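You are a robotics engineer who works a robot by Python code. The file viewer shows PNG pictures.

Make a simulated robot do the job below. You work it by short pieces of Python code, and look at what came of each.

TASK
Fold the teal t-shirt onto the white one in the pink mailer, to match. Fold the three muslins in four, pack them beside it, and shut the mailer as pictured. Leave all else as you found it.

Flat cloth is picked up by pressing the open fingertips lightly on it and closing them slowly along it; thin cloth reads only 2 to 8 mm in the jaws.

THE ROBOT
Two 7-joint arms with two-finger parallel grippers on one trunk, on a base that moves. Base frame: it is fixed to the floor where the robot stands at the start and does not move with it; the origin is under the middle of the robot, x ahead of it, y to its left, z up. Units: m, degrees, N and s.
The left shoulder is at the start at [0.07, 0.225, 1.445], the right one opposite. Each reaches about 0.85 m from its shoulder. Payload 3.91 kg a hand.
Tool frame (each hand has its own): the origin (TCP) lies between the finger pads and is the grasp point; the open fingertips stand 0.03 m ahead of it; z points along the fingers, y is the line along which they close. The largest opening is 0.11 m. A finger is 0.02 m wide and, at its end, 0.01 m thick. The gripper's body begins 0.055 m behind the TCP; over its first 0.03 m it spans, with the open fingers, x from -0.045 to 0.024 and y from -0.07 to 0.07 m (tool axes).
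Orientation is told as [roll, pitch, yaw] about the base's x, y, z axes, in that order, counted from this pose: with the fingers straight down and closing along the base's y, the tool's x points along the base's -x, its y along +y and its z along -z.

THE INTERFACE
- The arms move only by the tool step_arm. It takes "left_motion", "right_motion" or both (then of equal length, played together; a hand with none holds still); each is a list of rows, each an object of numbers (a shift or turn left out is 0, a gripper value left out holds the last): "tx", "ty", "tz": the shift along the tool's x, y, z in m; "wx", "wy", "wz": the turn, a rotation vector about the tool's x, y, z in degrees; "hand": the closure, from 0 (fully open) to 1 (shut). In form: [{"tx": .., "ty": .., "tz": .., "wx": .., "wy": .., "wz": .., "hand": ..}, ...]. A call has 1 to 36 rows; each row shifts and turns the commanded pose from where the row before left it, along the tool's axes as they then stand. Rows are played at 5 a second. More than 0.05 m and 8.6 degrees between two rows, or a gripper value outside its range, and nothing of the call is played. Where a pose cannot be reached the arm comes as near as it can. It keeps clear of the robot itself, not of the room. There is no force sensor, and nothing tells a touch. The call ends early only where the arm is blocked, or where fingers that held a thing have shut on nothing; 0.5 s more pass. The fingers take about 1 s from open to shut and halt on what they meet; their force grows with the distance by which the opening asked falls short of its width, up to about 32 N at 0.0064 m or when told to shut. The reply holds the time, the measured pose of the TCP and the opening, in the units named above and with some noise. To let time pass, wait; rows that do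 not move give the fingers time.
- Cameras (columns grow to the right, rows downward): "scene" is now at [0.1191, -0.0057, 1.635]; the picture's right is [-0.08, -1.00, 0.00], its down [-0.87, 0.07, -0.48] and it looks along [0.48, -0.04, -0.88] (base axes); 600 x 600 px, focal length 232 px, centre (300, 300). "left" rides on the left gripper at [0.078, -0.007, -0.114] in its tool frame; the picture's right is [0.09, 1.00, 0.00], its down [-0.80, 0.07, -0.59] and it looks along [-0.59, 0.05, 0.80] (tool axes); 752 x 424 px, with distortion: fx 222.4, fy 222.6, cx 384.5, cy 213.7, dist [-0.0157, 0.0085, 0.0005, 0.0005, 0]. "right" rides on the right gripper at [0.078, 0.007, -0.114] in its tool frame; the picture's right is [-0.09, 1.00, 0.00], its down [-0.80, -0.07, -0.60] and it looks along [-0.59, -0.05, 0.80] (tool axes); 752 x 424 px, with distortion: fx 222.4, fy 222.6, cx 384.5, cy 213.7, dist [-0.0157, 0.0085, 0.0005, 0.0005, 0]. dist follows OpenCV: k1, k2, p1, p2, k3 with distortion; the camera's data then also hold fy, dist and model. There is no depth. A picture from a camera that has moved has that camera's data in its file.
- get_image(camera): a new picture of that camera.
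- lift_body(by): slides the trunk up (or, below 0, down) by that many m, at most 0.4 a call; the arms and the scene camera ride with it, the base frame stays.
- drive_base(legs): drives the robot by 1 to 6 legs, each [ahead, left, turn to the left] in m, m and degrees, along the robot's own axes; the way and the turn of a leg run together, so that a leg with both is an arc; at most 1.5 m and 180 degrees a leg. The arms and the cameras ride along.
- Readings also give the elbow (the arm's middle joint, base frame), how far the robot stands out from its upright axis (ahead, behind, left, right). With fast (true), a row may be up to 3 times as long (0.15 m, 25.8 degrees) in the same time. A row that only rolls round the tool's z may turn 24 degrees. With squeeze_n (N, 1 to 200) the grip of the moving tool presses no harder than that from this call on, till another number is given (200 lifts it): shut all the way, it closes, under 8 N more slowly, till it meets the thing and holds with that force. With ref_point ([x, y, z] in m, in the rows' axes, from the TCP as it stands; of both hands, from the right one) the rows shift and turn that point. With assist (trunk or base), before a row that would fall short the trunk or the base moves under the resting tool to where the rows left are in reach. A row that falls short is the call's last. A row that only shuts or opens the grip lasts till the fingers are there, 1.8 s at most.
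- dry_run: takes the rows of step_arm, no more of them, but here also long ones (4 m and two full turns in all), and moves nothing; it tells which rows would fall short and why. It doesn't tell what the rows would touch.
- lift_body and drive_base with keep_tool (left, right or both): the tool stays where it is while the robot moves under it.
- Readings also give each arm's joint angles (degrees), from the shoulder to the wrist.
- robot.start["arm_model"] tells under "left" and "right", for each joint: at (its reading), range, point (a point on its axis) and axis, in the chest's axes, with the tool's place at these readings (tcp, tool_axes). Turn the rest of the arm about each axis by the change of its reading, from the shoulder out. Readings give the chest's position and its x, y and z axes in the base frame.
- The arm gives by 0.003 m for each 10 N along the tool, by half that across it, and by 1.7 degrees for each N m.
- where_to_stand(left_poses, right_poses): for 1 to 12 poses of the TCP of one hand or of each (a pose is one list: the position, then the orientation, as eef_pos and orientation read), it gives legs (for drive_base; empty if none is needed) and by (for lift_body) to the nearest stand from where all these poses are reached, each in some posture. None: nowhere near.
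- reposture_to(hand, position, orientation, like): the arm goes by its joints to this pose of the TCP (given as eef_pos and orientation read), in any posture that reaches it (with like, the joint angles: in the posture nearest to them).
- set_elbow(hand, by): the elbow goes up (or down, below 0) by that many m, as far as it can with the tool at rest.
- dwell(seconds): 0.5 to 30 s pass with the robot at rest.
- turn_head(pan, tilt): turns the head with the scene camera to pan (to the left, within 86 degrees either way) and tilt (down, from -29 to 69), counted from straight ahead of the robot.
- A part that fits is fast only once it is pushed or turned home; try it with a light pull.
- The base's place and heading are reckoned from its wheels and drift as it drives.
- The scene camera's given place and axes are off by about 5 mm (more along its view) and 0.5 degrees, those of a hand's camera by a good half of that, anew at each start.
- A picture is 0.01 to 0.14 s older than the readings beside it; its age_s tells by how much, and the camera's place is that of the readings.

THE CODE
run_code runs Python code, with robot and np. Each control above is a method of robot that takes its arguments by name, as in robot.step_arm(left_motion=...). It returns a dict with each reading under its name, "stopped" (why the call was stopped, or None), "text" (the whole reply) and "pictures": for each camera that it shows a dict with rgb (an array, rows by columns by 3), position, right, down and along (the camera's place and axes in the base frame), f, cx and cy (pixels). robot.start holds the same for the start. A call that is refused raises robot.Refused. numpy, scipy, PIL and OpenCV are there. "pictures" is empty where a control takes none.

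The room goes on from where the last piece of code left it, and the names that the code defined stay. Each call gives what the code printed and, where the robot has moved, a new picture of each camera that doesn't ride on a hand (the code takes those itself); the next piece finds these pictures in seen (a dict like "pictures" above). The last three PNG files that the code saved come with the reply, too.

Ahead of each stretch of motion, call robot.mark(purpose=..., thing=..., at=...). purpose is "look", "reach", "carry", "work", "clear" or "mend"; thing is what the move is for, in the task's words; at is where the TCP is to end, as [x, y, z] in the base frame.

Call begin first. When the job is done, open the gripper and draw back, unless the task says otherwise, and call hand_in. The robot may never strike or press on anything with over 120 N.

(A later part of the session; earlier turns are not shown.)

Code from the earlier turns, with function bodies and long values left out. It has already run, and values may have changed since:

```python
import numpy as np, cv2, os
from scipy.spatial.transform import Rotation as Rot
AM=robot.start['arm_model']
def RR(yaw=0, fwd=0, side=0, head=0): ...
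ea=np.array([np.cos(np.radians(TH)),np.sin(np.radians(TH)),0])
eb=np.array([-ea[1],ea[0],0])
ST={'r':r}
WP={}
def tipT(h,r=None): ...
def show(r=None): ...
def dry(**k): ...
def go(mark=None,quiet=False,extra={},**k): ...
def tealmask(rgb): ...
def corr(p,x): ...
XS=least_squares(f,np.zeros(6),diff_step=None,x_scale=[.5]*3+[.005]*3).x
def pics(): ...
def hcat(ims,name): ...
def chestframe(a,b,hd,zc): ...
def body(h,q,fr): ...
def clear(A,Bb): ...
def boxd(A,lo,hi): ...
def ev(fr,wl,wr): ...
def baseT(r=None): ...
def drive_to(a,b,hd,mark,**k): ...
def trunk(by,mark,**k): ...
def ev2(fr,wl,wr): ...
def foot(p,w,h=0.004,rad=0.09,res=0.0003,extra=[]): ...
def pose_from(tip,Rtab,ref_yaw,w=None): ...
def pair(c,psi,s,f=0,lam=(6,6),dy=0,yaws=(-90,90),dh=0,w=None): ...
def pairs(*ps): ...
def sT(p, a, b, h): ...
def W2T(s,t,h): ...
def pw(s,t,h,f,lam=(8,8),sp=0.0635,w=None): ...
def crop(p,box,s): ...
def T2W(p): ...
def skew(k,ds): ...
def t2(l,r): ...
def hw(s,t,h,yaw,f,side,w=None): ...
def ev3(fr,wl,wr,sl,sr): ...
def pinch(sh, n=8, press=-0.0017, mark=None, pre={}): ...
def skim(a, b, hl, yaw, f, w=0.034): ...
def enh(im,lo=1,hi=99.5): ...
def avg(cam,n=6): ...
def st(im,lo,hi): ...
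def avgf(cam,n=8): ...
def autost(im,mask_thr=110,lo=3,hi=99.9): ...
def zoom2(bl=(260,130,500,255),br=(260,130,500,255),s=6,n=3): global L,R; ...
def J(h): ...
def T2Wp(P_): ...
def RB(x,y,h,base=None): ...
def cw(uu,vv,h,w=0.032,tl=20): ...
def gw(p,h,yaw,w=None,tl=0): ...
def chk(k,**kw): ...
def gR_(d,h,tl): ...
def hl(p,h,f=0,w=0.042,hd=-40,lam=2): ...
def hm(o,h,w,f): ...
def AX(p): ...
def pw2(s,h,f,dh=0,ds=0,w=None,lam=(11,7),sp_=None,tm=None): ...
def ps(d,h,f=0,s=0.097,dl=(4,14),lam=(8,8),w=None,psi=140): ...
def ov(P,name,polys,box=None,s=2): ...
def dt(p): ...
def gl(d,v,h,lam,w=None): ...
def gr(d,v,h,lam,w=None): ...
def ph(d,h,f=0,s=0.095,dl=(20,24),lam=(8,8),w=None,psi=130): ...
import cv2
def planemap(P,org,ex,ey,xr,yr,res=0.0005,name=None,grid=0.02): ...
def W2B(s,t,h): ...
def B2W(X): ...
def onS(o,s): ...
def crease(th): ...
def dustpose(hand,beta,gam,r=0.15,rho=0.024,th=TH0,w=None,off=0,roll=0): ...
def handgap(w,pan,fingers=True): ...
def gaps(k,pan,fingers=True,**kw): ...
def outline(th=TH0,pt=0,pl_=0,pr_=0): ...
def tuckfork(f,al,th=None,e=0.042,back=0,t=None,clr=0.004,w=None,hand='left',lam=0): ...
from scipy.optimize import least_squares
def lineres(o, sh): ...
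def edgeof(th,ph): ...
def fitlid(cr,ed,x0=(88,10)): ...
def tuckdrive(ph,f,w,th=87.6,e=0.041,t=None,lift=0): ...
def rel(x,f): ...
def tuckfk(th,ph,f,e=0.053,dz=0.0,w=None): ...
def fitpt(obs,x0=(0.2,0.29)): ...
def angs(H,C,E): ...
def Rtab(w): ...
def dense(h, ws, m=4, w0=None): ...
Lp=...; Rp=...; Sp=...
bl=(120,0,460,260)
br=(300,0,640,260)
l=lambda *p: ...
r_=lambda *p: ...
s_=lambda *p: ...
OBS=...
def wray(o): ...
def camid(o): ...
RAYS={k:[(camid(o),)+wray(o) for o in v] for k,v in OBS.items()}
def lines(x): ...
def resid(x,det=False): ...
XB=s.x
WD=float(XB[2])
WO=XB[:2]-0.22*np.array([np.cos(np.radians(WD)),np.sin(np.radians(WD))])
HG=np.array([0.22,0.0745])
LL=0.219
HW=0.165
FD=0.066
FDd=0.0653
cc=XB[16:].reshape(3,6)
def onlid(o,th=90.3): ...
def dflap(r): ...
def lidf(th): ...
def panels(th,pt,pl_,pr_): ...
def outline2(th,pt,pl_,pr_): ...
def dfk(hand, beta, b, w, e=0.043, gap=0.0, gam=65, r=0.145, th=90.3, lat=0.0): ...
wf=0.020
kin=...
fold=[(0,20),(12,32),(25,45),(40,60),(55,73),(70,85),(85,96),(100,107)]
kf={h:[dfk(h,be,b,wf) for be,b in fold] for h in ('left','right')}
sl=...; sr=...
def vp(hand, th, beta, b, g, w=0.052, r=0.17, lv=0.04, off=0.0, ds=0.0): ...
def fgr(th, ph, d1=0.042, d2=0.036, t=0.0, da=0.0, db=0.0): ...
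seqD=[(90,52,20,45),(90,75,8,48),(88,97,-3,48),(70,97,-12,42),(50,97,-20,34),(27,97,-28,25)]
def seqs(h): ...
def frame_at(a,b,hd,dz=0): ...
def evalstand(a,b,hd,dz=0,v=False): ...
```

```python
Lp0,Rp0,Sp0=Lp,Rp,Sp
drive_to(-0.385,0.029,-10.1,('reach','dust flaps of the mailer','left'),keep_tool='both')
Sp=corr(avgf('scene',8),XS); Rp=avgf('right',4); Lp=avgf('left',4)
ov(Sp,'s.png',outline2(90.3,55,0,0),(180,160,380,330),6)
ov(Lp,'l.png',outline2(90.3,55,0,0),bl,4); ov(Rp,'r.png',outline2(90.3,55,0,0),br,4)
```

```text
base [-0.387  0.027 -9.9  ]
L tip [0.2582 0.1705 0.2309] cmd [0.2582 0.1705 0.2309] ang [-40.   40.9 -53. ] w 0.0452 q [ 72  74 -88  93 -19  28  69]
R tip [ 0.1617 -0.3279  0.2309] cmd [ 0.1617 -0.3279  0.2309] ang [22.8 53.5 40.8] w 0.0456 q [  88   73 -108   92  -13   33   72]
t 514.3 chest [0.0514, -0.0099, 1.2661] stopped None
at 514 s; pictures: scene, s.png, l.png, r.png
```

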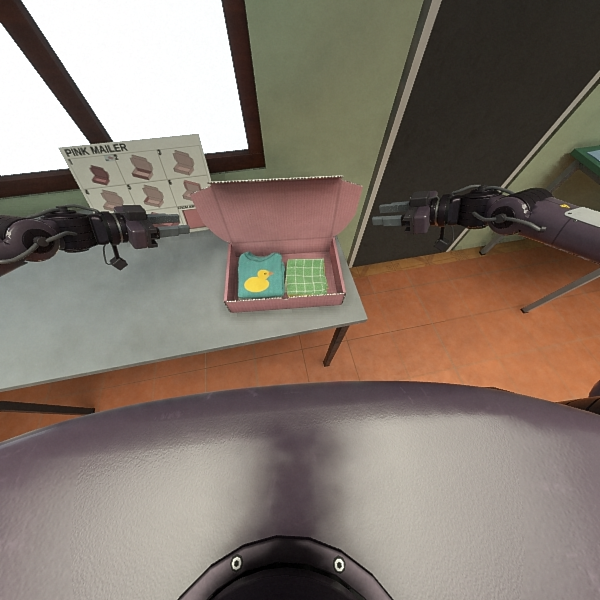

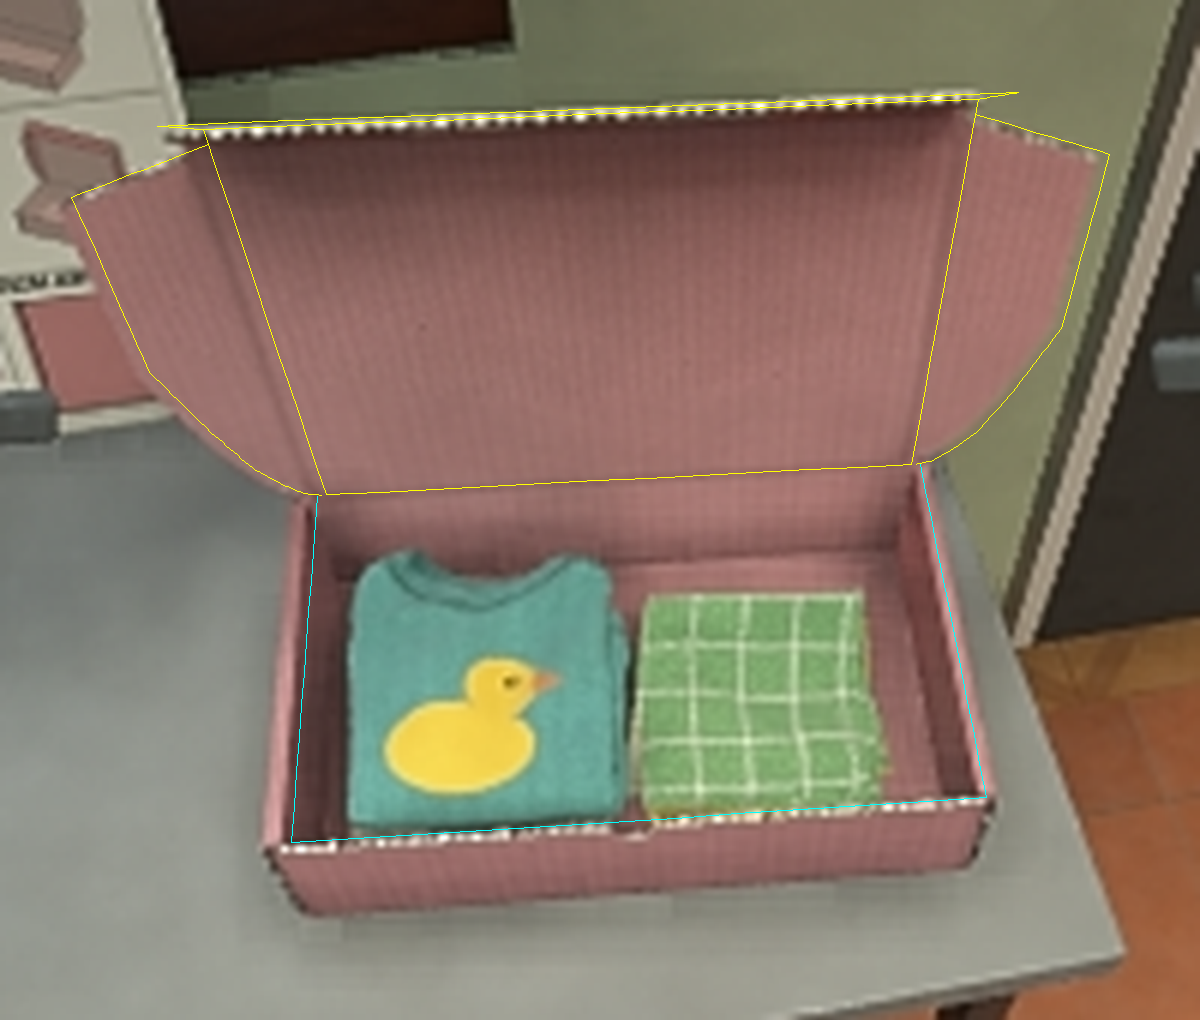

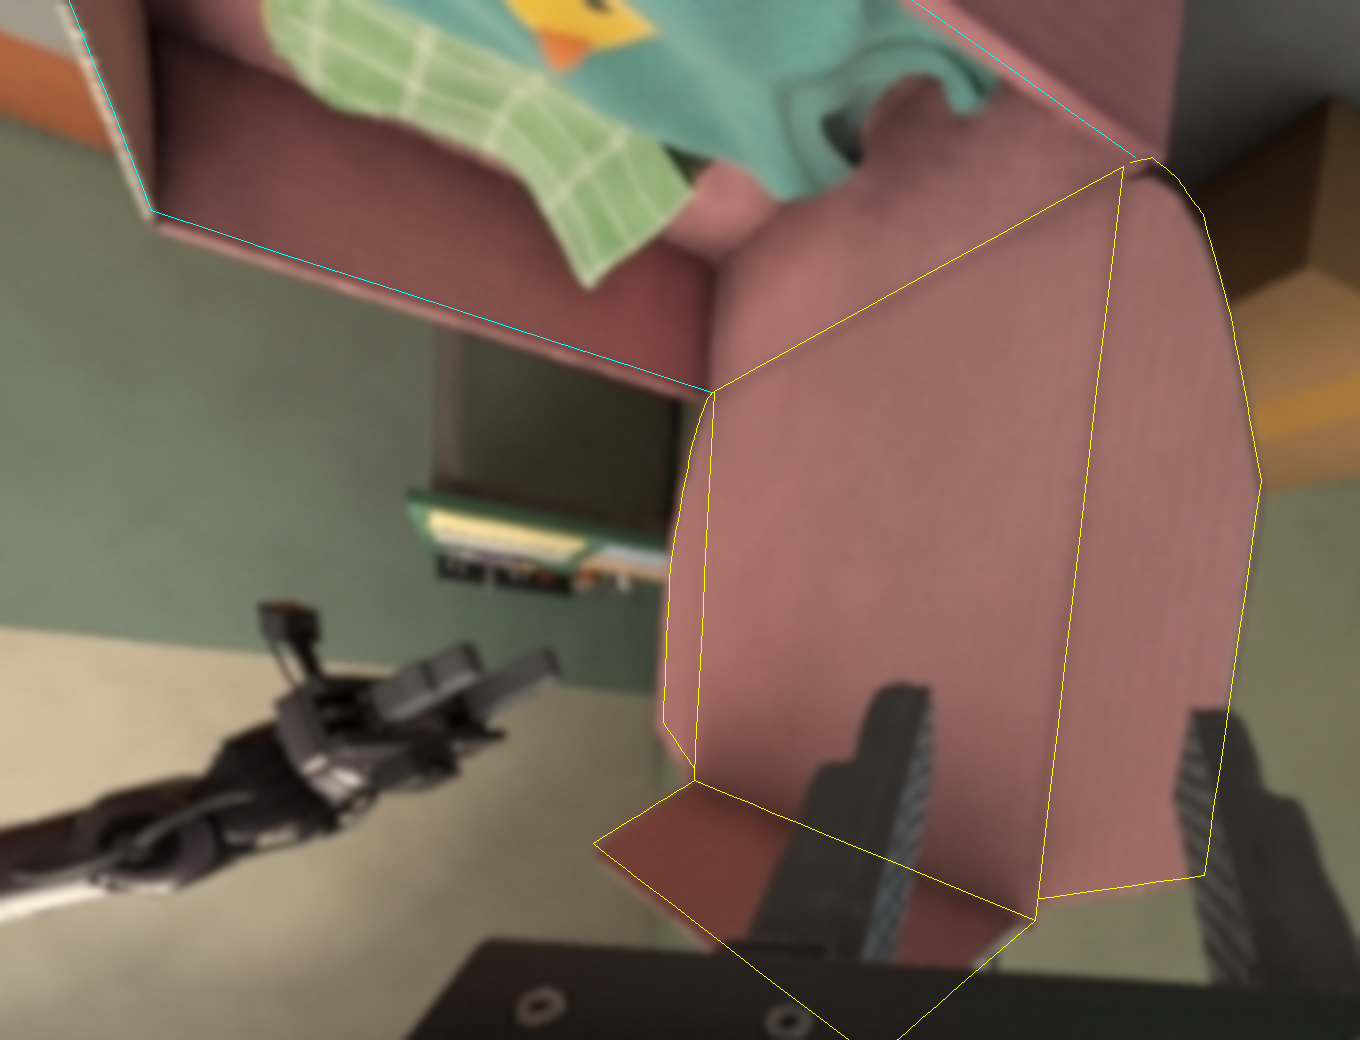

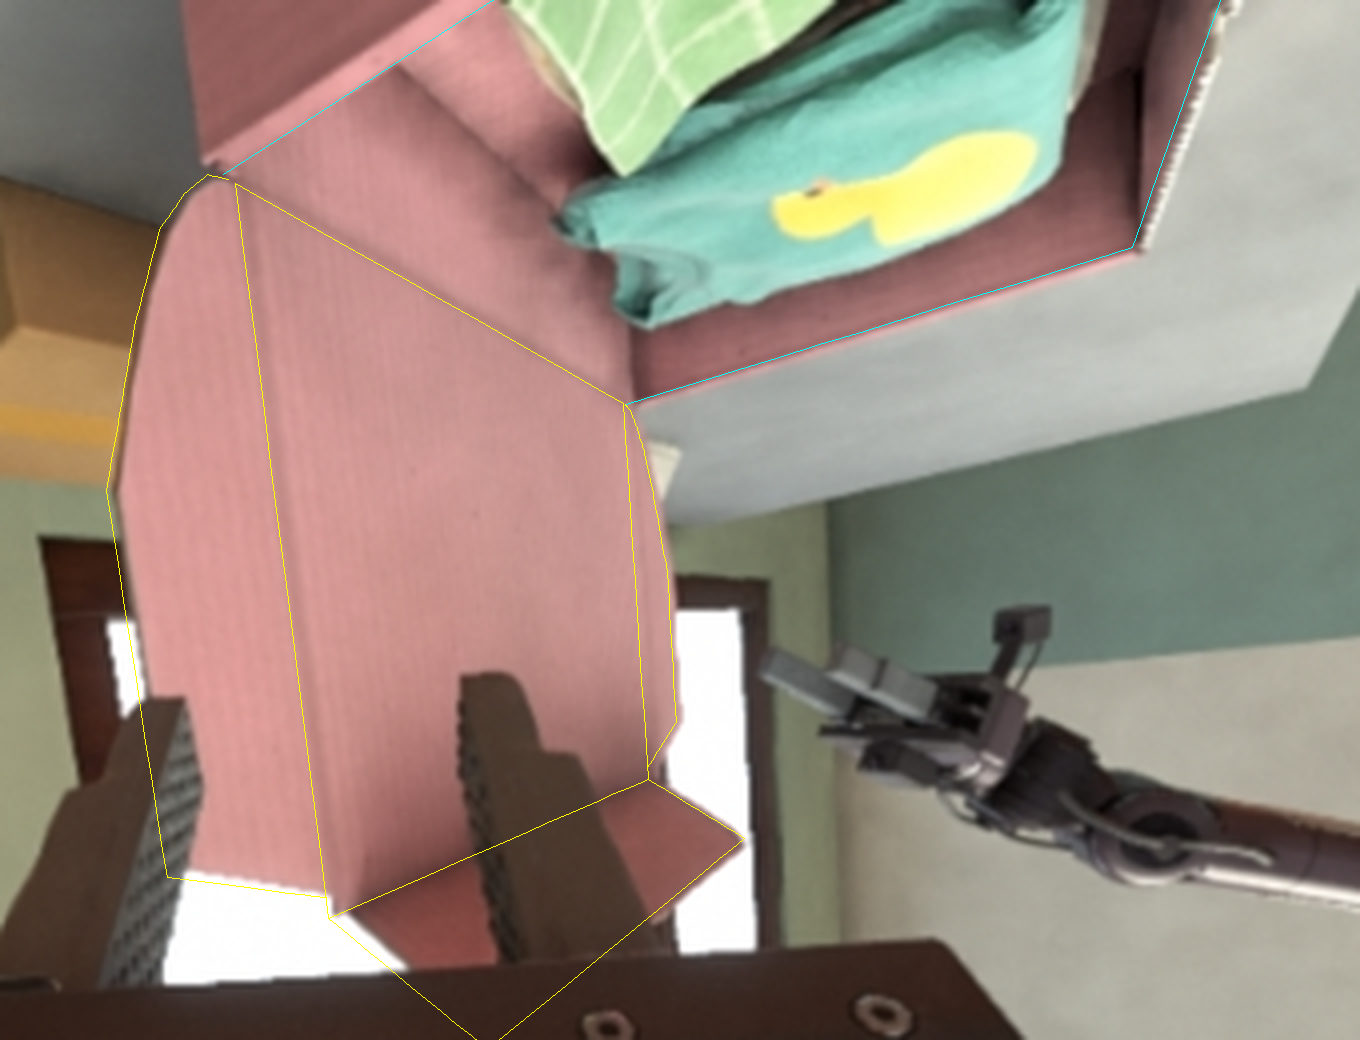

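```python
def track(P0_,P1_,box):
    g0=cv2.cvtColor(P0_['rgb'],cv2.COLOR_RGB2GRAY).astype(np.float32); g1=cv2.cvtColor(P1_['rgb'],cv2.COLOR_RGB2GRAY).astype(np.float32)
    x0_,y0_,x1_,y1_=box; Wm=np.array([[1,0,x0_],[0,1,y0_]],np.float32)
    cc_,Wm=cv2.findTransformECC(g0[y0_:y1_,x0_:x1_],g1,Wm,cv2.MOTION_AFFINE,(3,100,1e-6),None,3)
    return lambda u,v:Wm@np.array([u-x0_,v-y0_,1])
tl=track(Lp0,Lp,(140,2,440,165)); tr=track(Rp0,Rp,(325,2,620,145))
RAYS0=RAYS; RAYS={}
for k,v in OBS.items():
    RAYS[k]=[]
    for o in v:
        if o[0] is Lp0: RAYS[k].append((0,)+wray((Lp,*tl(o[1],o[2]))))
        elif o[0] is Rp0: RAYS[k].append((1,)+wray((Rp,*tr(o[1],o[2]))))
s=least_squares(lambda y:resid(np.r_[y,XB[3:]]),XB[:3],x_scale='jac',loss='soft_l1'); print(s.x,XB[:3],np.sqrt(np.mean(s.fun**2)))
XB2=np.r_[s.x,XB[3:]]
WD=float(XB2[2]); WO=XB2[:2]-0.22*np.array([np.cos(np.radians(WD)),np.sin(np.radians(WD))])
def din(h,b,w,lat,clr):
    # on the way in: the front tip passes clr in front of the flat flap
    x=dfk(h,0,b,w,lat=lat); p=T2W(x[:3]); sb_,cb=np.sin(np.radians(b)),np.cos(np.radians(b))
    s_front=p[0]-w/2*cb+0.004*sb_; x[:3]=W2T(p[0]+(0.2208-clr)-s_front,p[1],p[2]); return x
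wf=0.021
kin={h:dense(h,[din(h,20,0.03,0.057,0.006),din(h,14,0.023,0.028,0.004),din(h,13,wf,0,0.003)],2) for h in ('left','right')}
for x in kin['left']: print(T2W(x[:3]),np.round(x[3:],3))
print(T2W(dfk('left',0,20,wf)[:3]))
d=dry(**kin,v=0.08,w=20); gaps(kin,panels(90.3,55,0,0),v=0.08,w=20)
```

```text
[  0.28453025  -0.09059418 -10.19782672] [  0.28444729  -0.09011743 -10.11737248] 0.9786693478017344
[0.2021 0.2503 0.2231] [-5.1982e+01  3.2255e+01 -5.8765e+01  3.6000e-02]
[0.2275 0.2423 0.2195] [-6.7805e+01  1.9726e+01 -6.3213e+01  3.0000e-02]
[0.2278 0.2286 0.2195] [-7.4268e+01  1.3930e+01 -6.4097e+01  2.6000e-02]
[0.227  0.2142 0.2195] [-8.1080e+01  7.7830e+00 -6.4678e+01  2.3000e-02]
[0.227  0.2003 0.2195] [-8.2241e+01  6.7330e+00 -6.4744e+01  2.2000e-02]
[0.2271 0.1864 0.2195] [-8.3406e+01  5.6780e+00 -6.4801e+01  2.1000e-02]
[0.2285 0.1868 0.2195]
rows 11 every row is in reach
left 11 {'lid': (0.0152, 'f-', 10), 'tuck': (0.0633, 'g-', 10), 'dl': (0.0031, 'f-', 10), 'dr': (0.3427, 'f-', 10), 'box': (0.1357, 'f-', 10)}
right 11 {'lid': (0.0152, 'f+', 10), 'tuck': (0.0633, 'g+', 10), 'dl': (0.3427, 'f+', 10), 'dr': (0.0031, 'f+', 10), 'box': (0.1357, 'f+', 10)}
at 514 s; pictures: scene
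```

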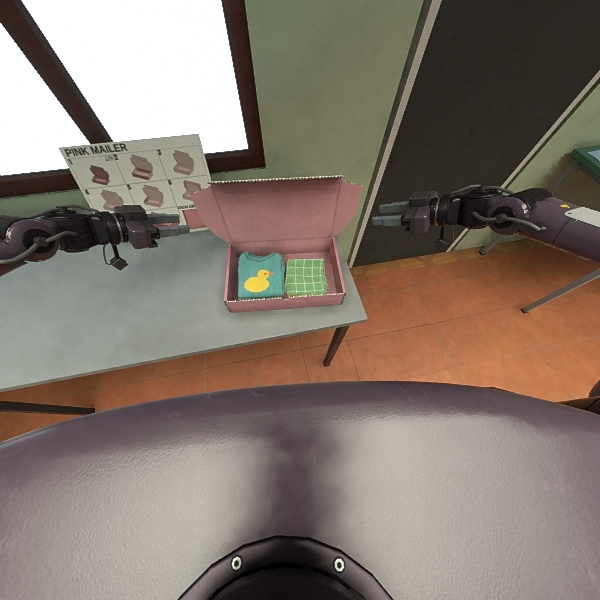

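```python
go(**kin,v=0.08,w=20,mark=('reach','dust flaps of the mailer','right'),extra=dict(squeeze_n=26))
Sp=corr(avgf('scene',4),XS); Rp=avgf('right',3); Lp=avgf('left',3)
bs=(160,160,400,330)
ov(Sp,'s.png',outline2(90.3,55,0,0),bs,5)
ov(Lp,'l.png',outline2(90.3,55,0,0),(200,0,540,260),4); ov(Rp,'r.png',outline2(90.3,55,0,0),(230,0,570,260),4)
```

```text
L tip [0.3249 0.0918 0.2194] cmd [0.3246 0.0916 0.2195] ang [-83.2   5.8 -64.9] w 0.0215 q [  82   40 -100   47  -28   61   52]
R tip [ 0.2585 -0.276   0.2188] cmd [ 0.2585 -0.2753  0.2195] ang [44.4 40.3 56.4] w 0.0207 q [  84   41 -109   51  -12   62   64]
t 517.7 chest [0.053, -0.0099, 1.2661] stopped None
at 518 s; pictures: scene, s.png, l.png, r.png
```

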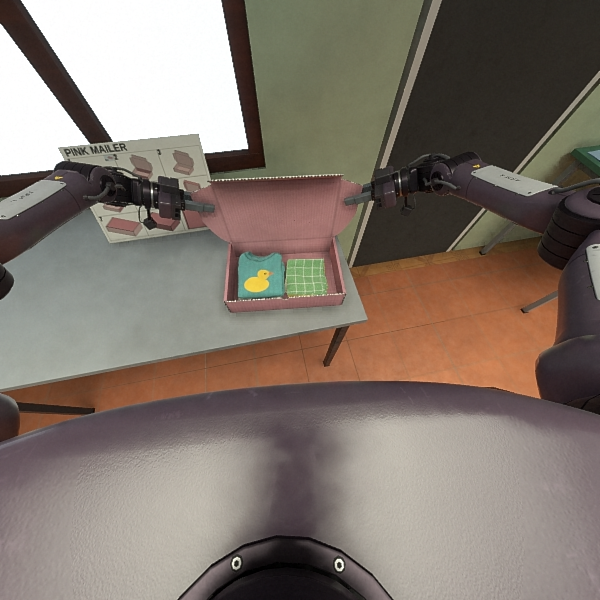

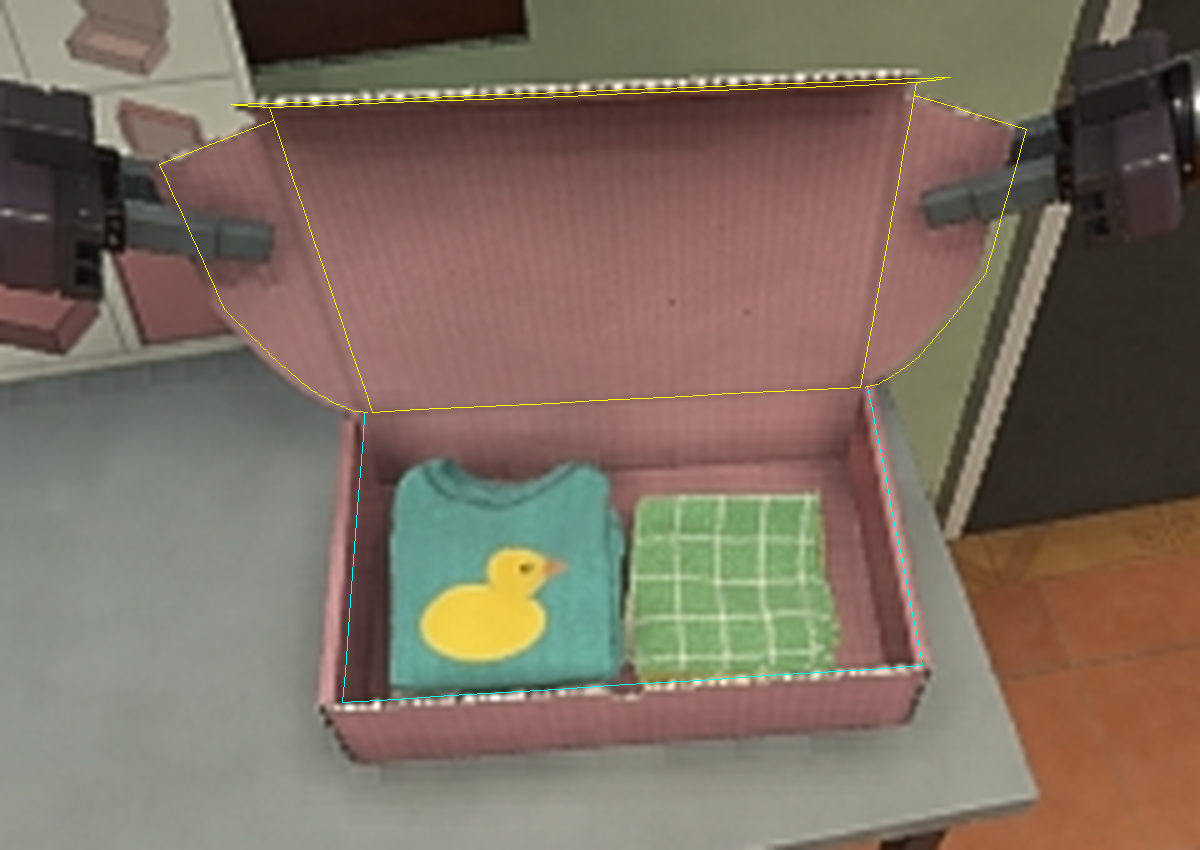

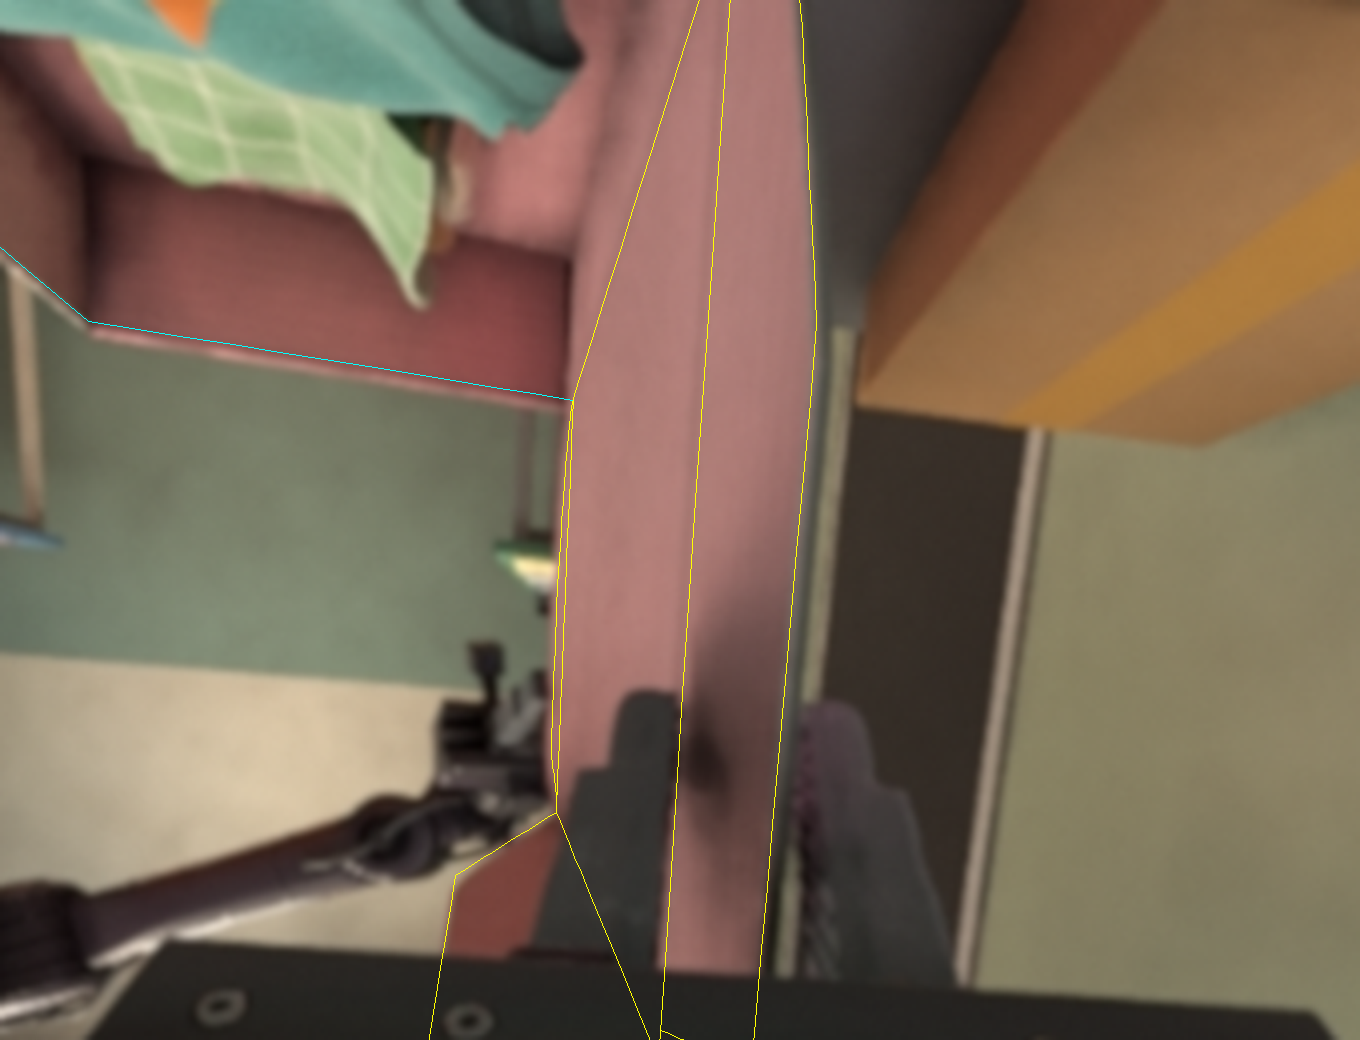

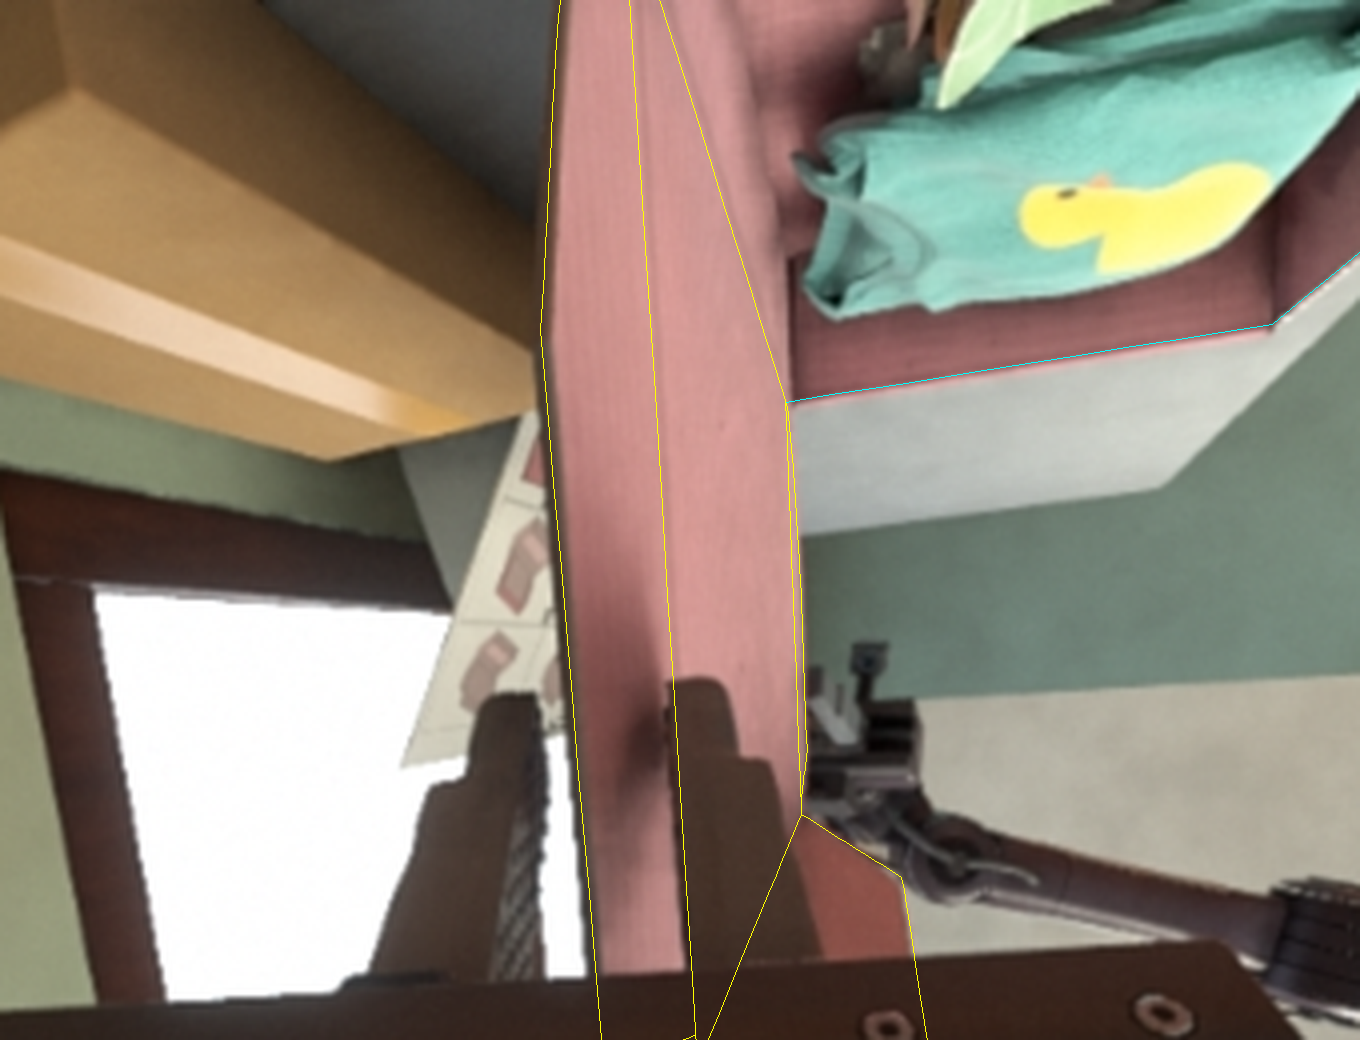

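```python
fold=[(0,21),(12,34),(28,50),(45,66),(60,78),(74,88),(88,98),(101,107)]
kf={h:[dfk(h,be,b,wf) for be,b in fold] for h in ('left','right')}
d=dry(**kf,v=0.08,w=15)
def errs():
    for h in ('left','right'): print(h,'tip',T2W(tipT(h)),'err mm',((T2W(tipT(h))-T2W(WP[h][:3]))*1000).round(1),'w',ST['r'][h+'_gripper_width'])
def look(th,ph,b1,b2,bl_=(200,0,540,260),br_=(230,0,570,260)):
    global Sp,Lp,Rp
    Sp=corr(avgf('scene',4),XS); Rp=avgf('right',3); Lp=avgf('left',3); O=outline2(th,ph,b1,b2)
    ov(Sp,'s.png',O,bs,5); ov(Lp,'l.png',O,bl_,1360/(bl_[2]-bl_[0])); ov(Rp,'r.png',O,br_,1360/(br_[2]-br_[0]))
if 'every row' in d['text']:
    go(**{h:kf[h][:4] for h in kf},v=0.08,w=15,mark=('work','dust flaps of the mailer','right'),quiet=True)
    errs(); look(90.3,55,45,45)
```

```text
rows 33 every row is in reach
left tip [0.2123 0.1866 0.2195] err mm [0.6 1.1 0. ] w 0.0215
right tip [ 0.2117 -0.1881  0.2196] err mm [ 0.  -2.6  0.1] w 0.0215
at 522 s; pictures: scene, s.png, l.png, r.png
```

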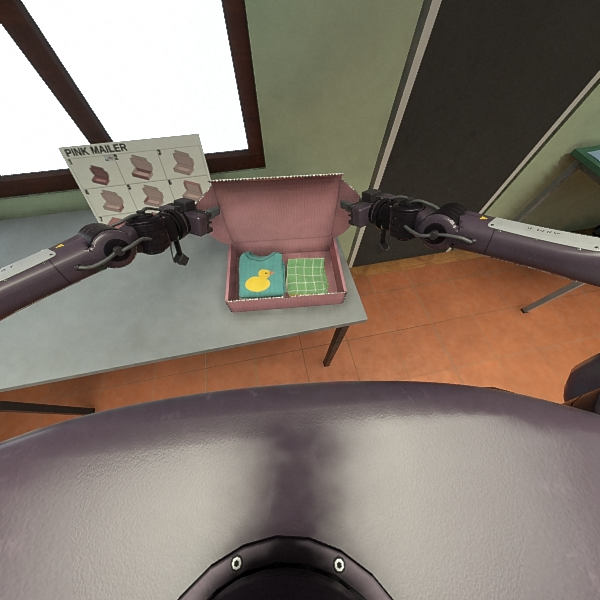

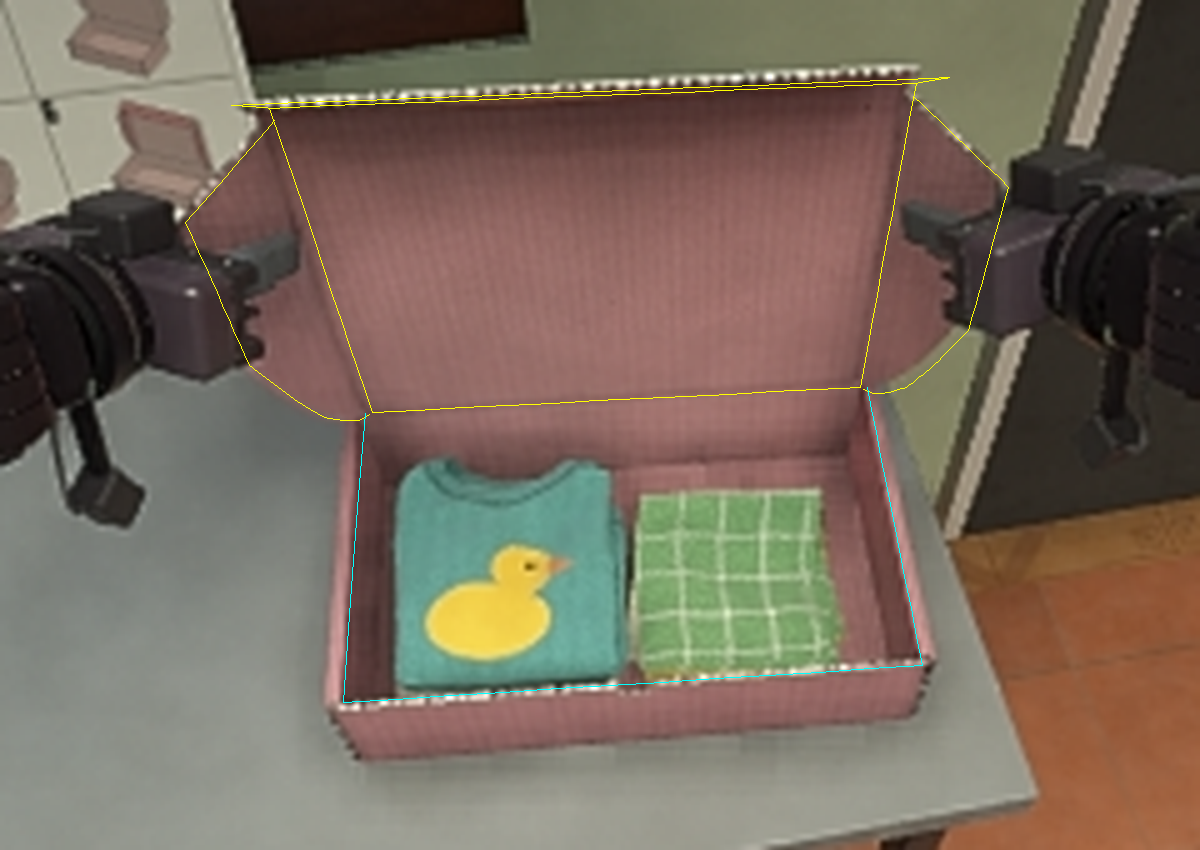

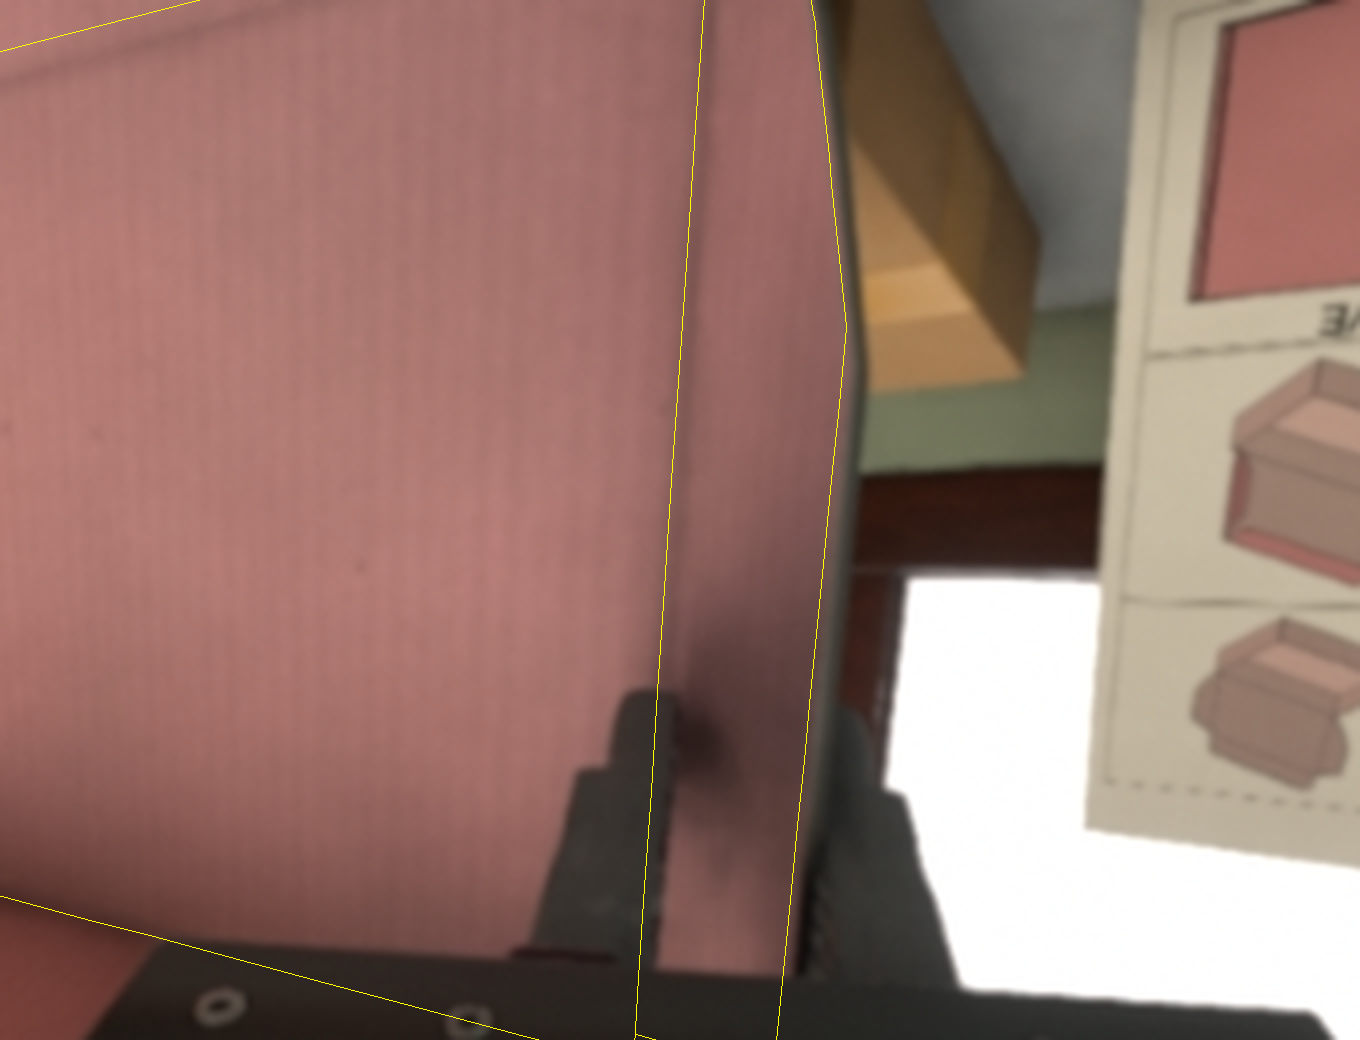

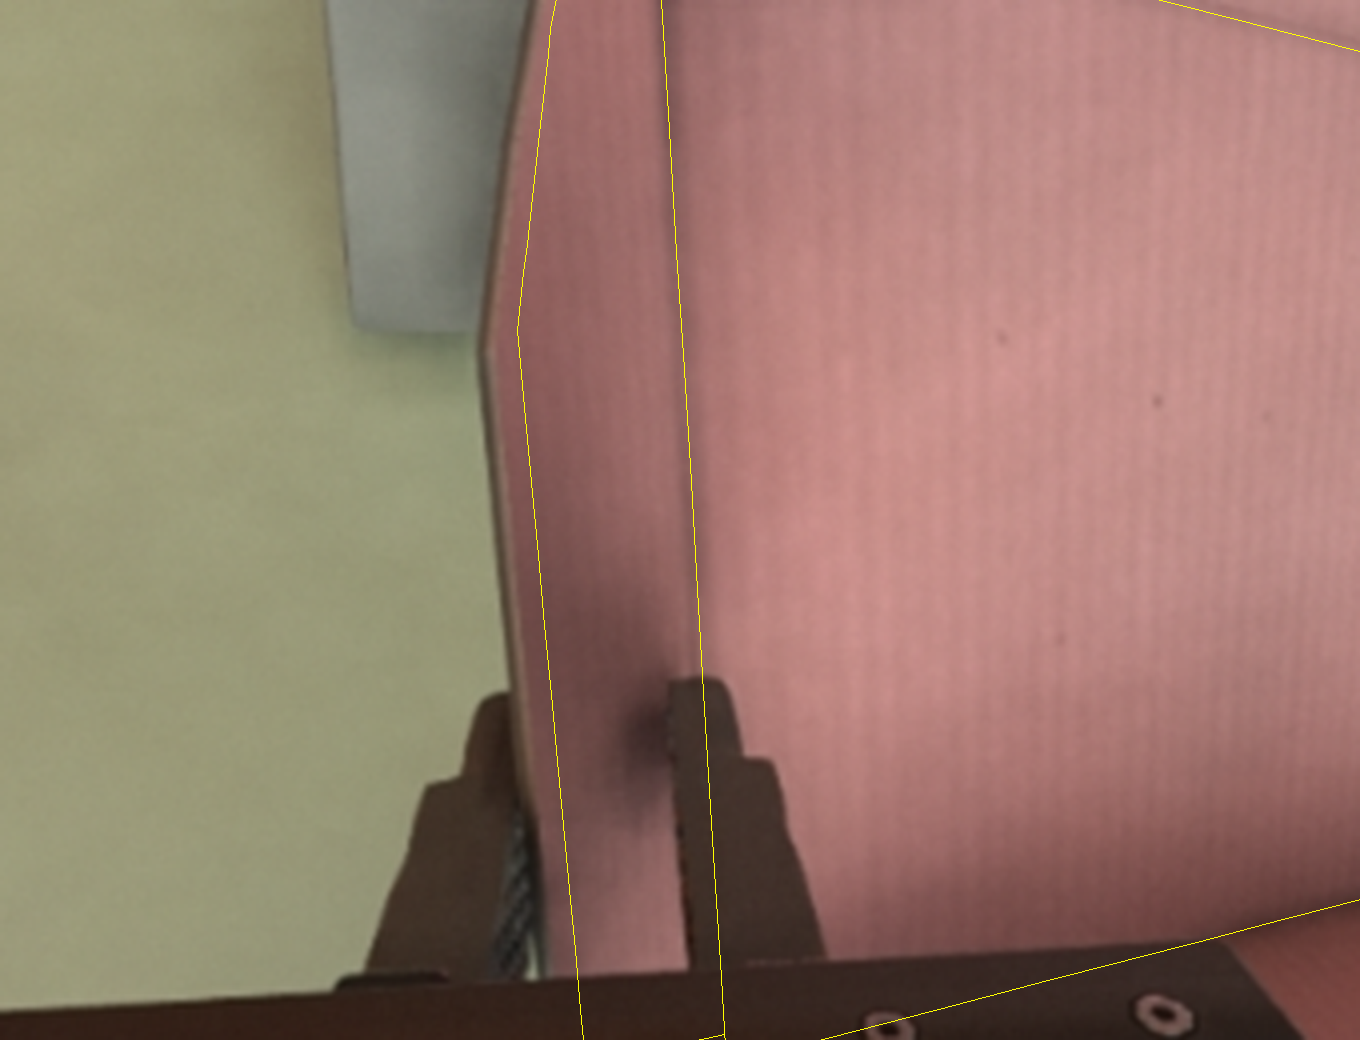

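```python
go(**{h:kf[h][4:] for h in kf},v=0.08,w=15,mark=('work','dust flaps of the mailer','right'),quiet=True)
errs(); show(); look(90.3,55,99,99)
```

```text
left tip [0.2018 0.1575 0.2201] err mm [-0.1  1.   0.5] w 0.0211
right tip [ 0.2022 -0.1581  0.2199] err mm [ 0.3 -1.6  0.3] w 0.0211
L tip [0.2945 0.0676 0.2201] cmd [0.2944 0.0666 0.2196] ang [ 2.9 64.5  6. ] w 0.0211 q [ 60  40 -82 102   2 -76  90]
R tip [ 0.2391 -0.243   0.2199] cmd [ 0.239  -0.2414  0.2196] ang [-12.3  62.  -24.5] w 0.0211 q [ 65  40 -85 101 -15 -76 107]
t 525.1 chest [0.0522, -0.0098, 1.2663] stopped None
at 525 s; pictures: scene, s.png, l.png, r.png
```

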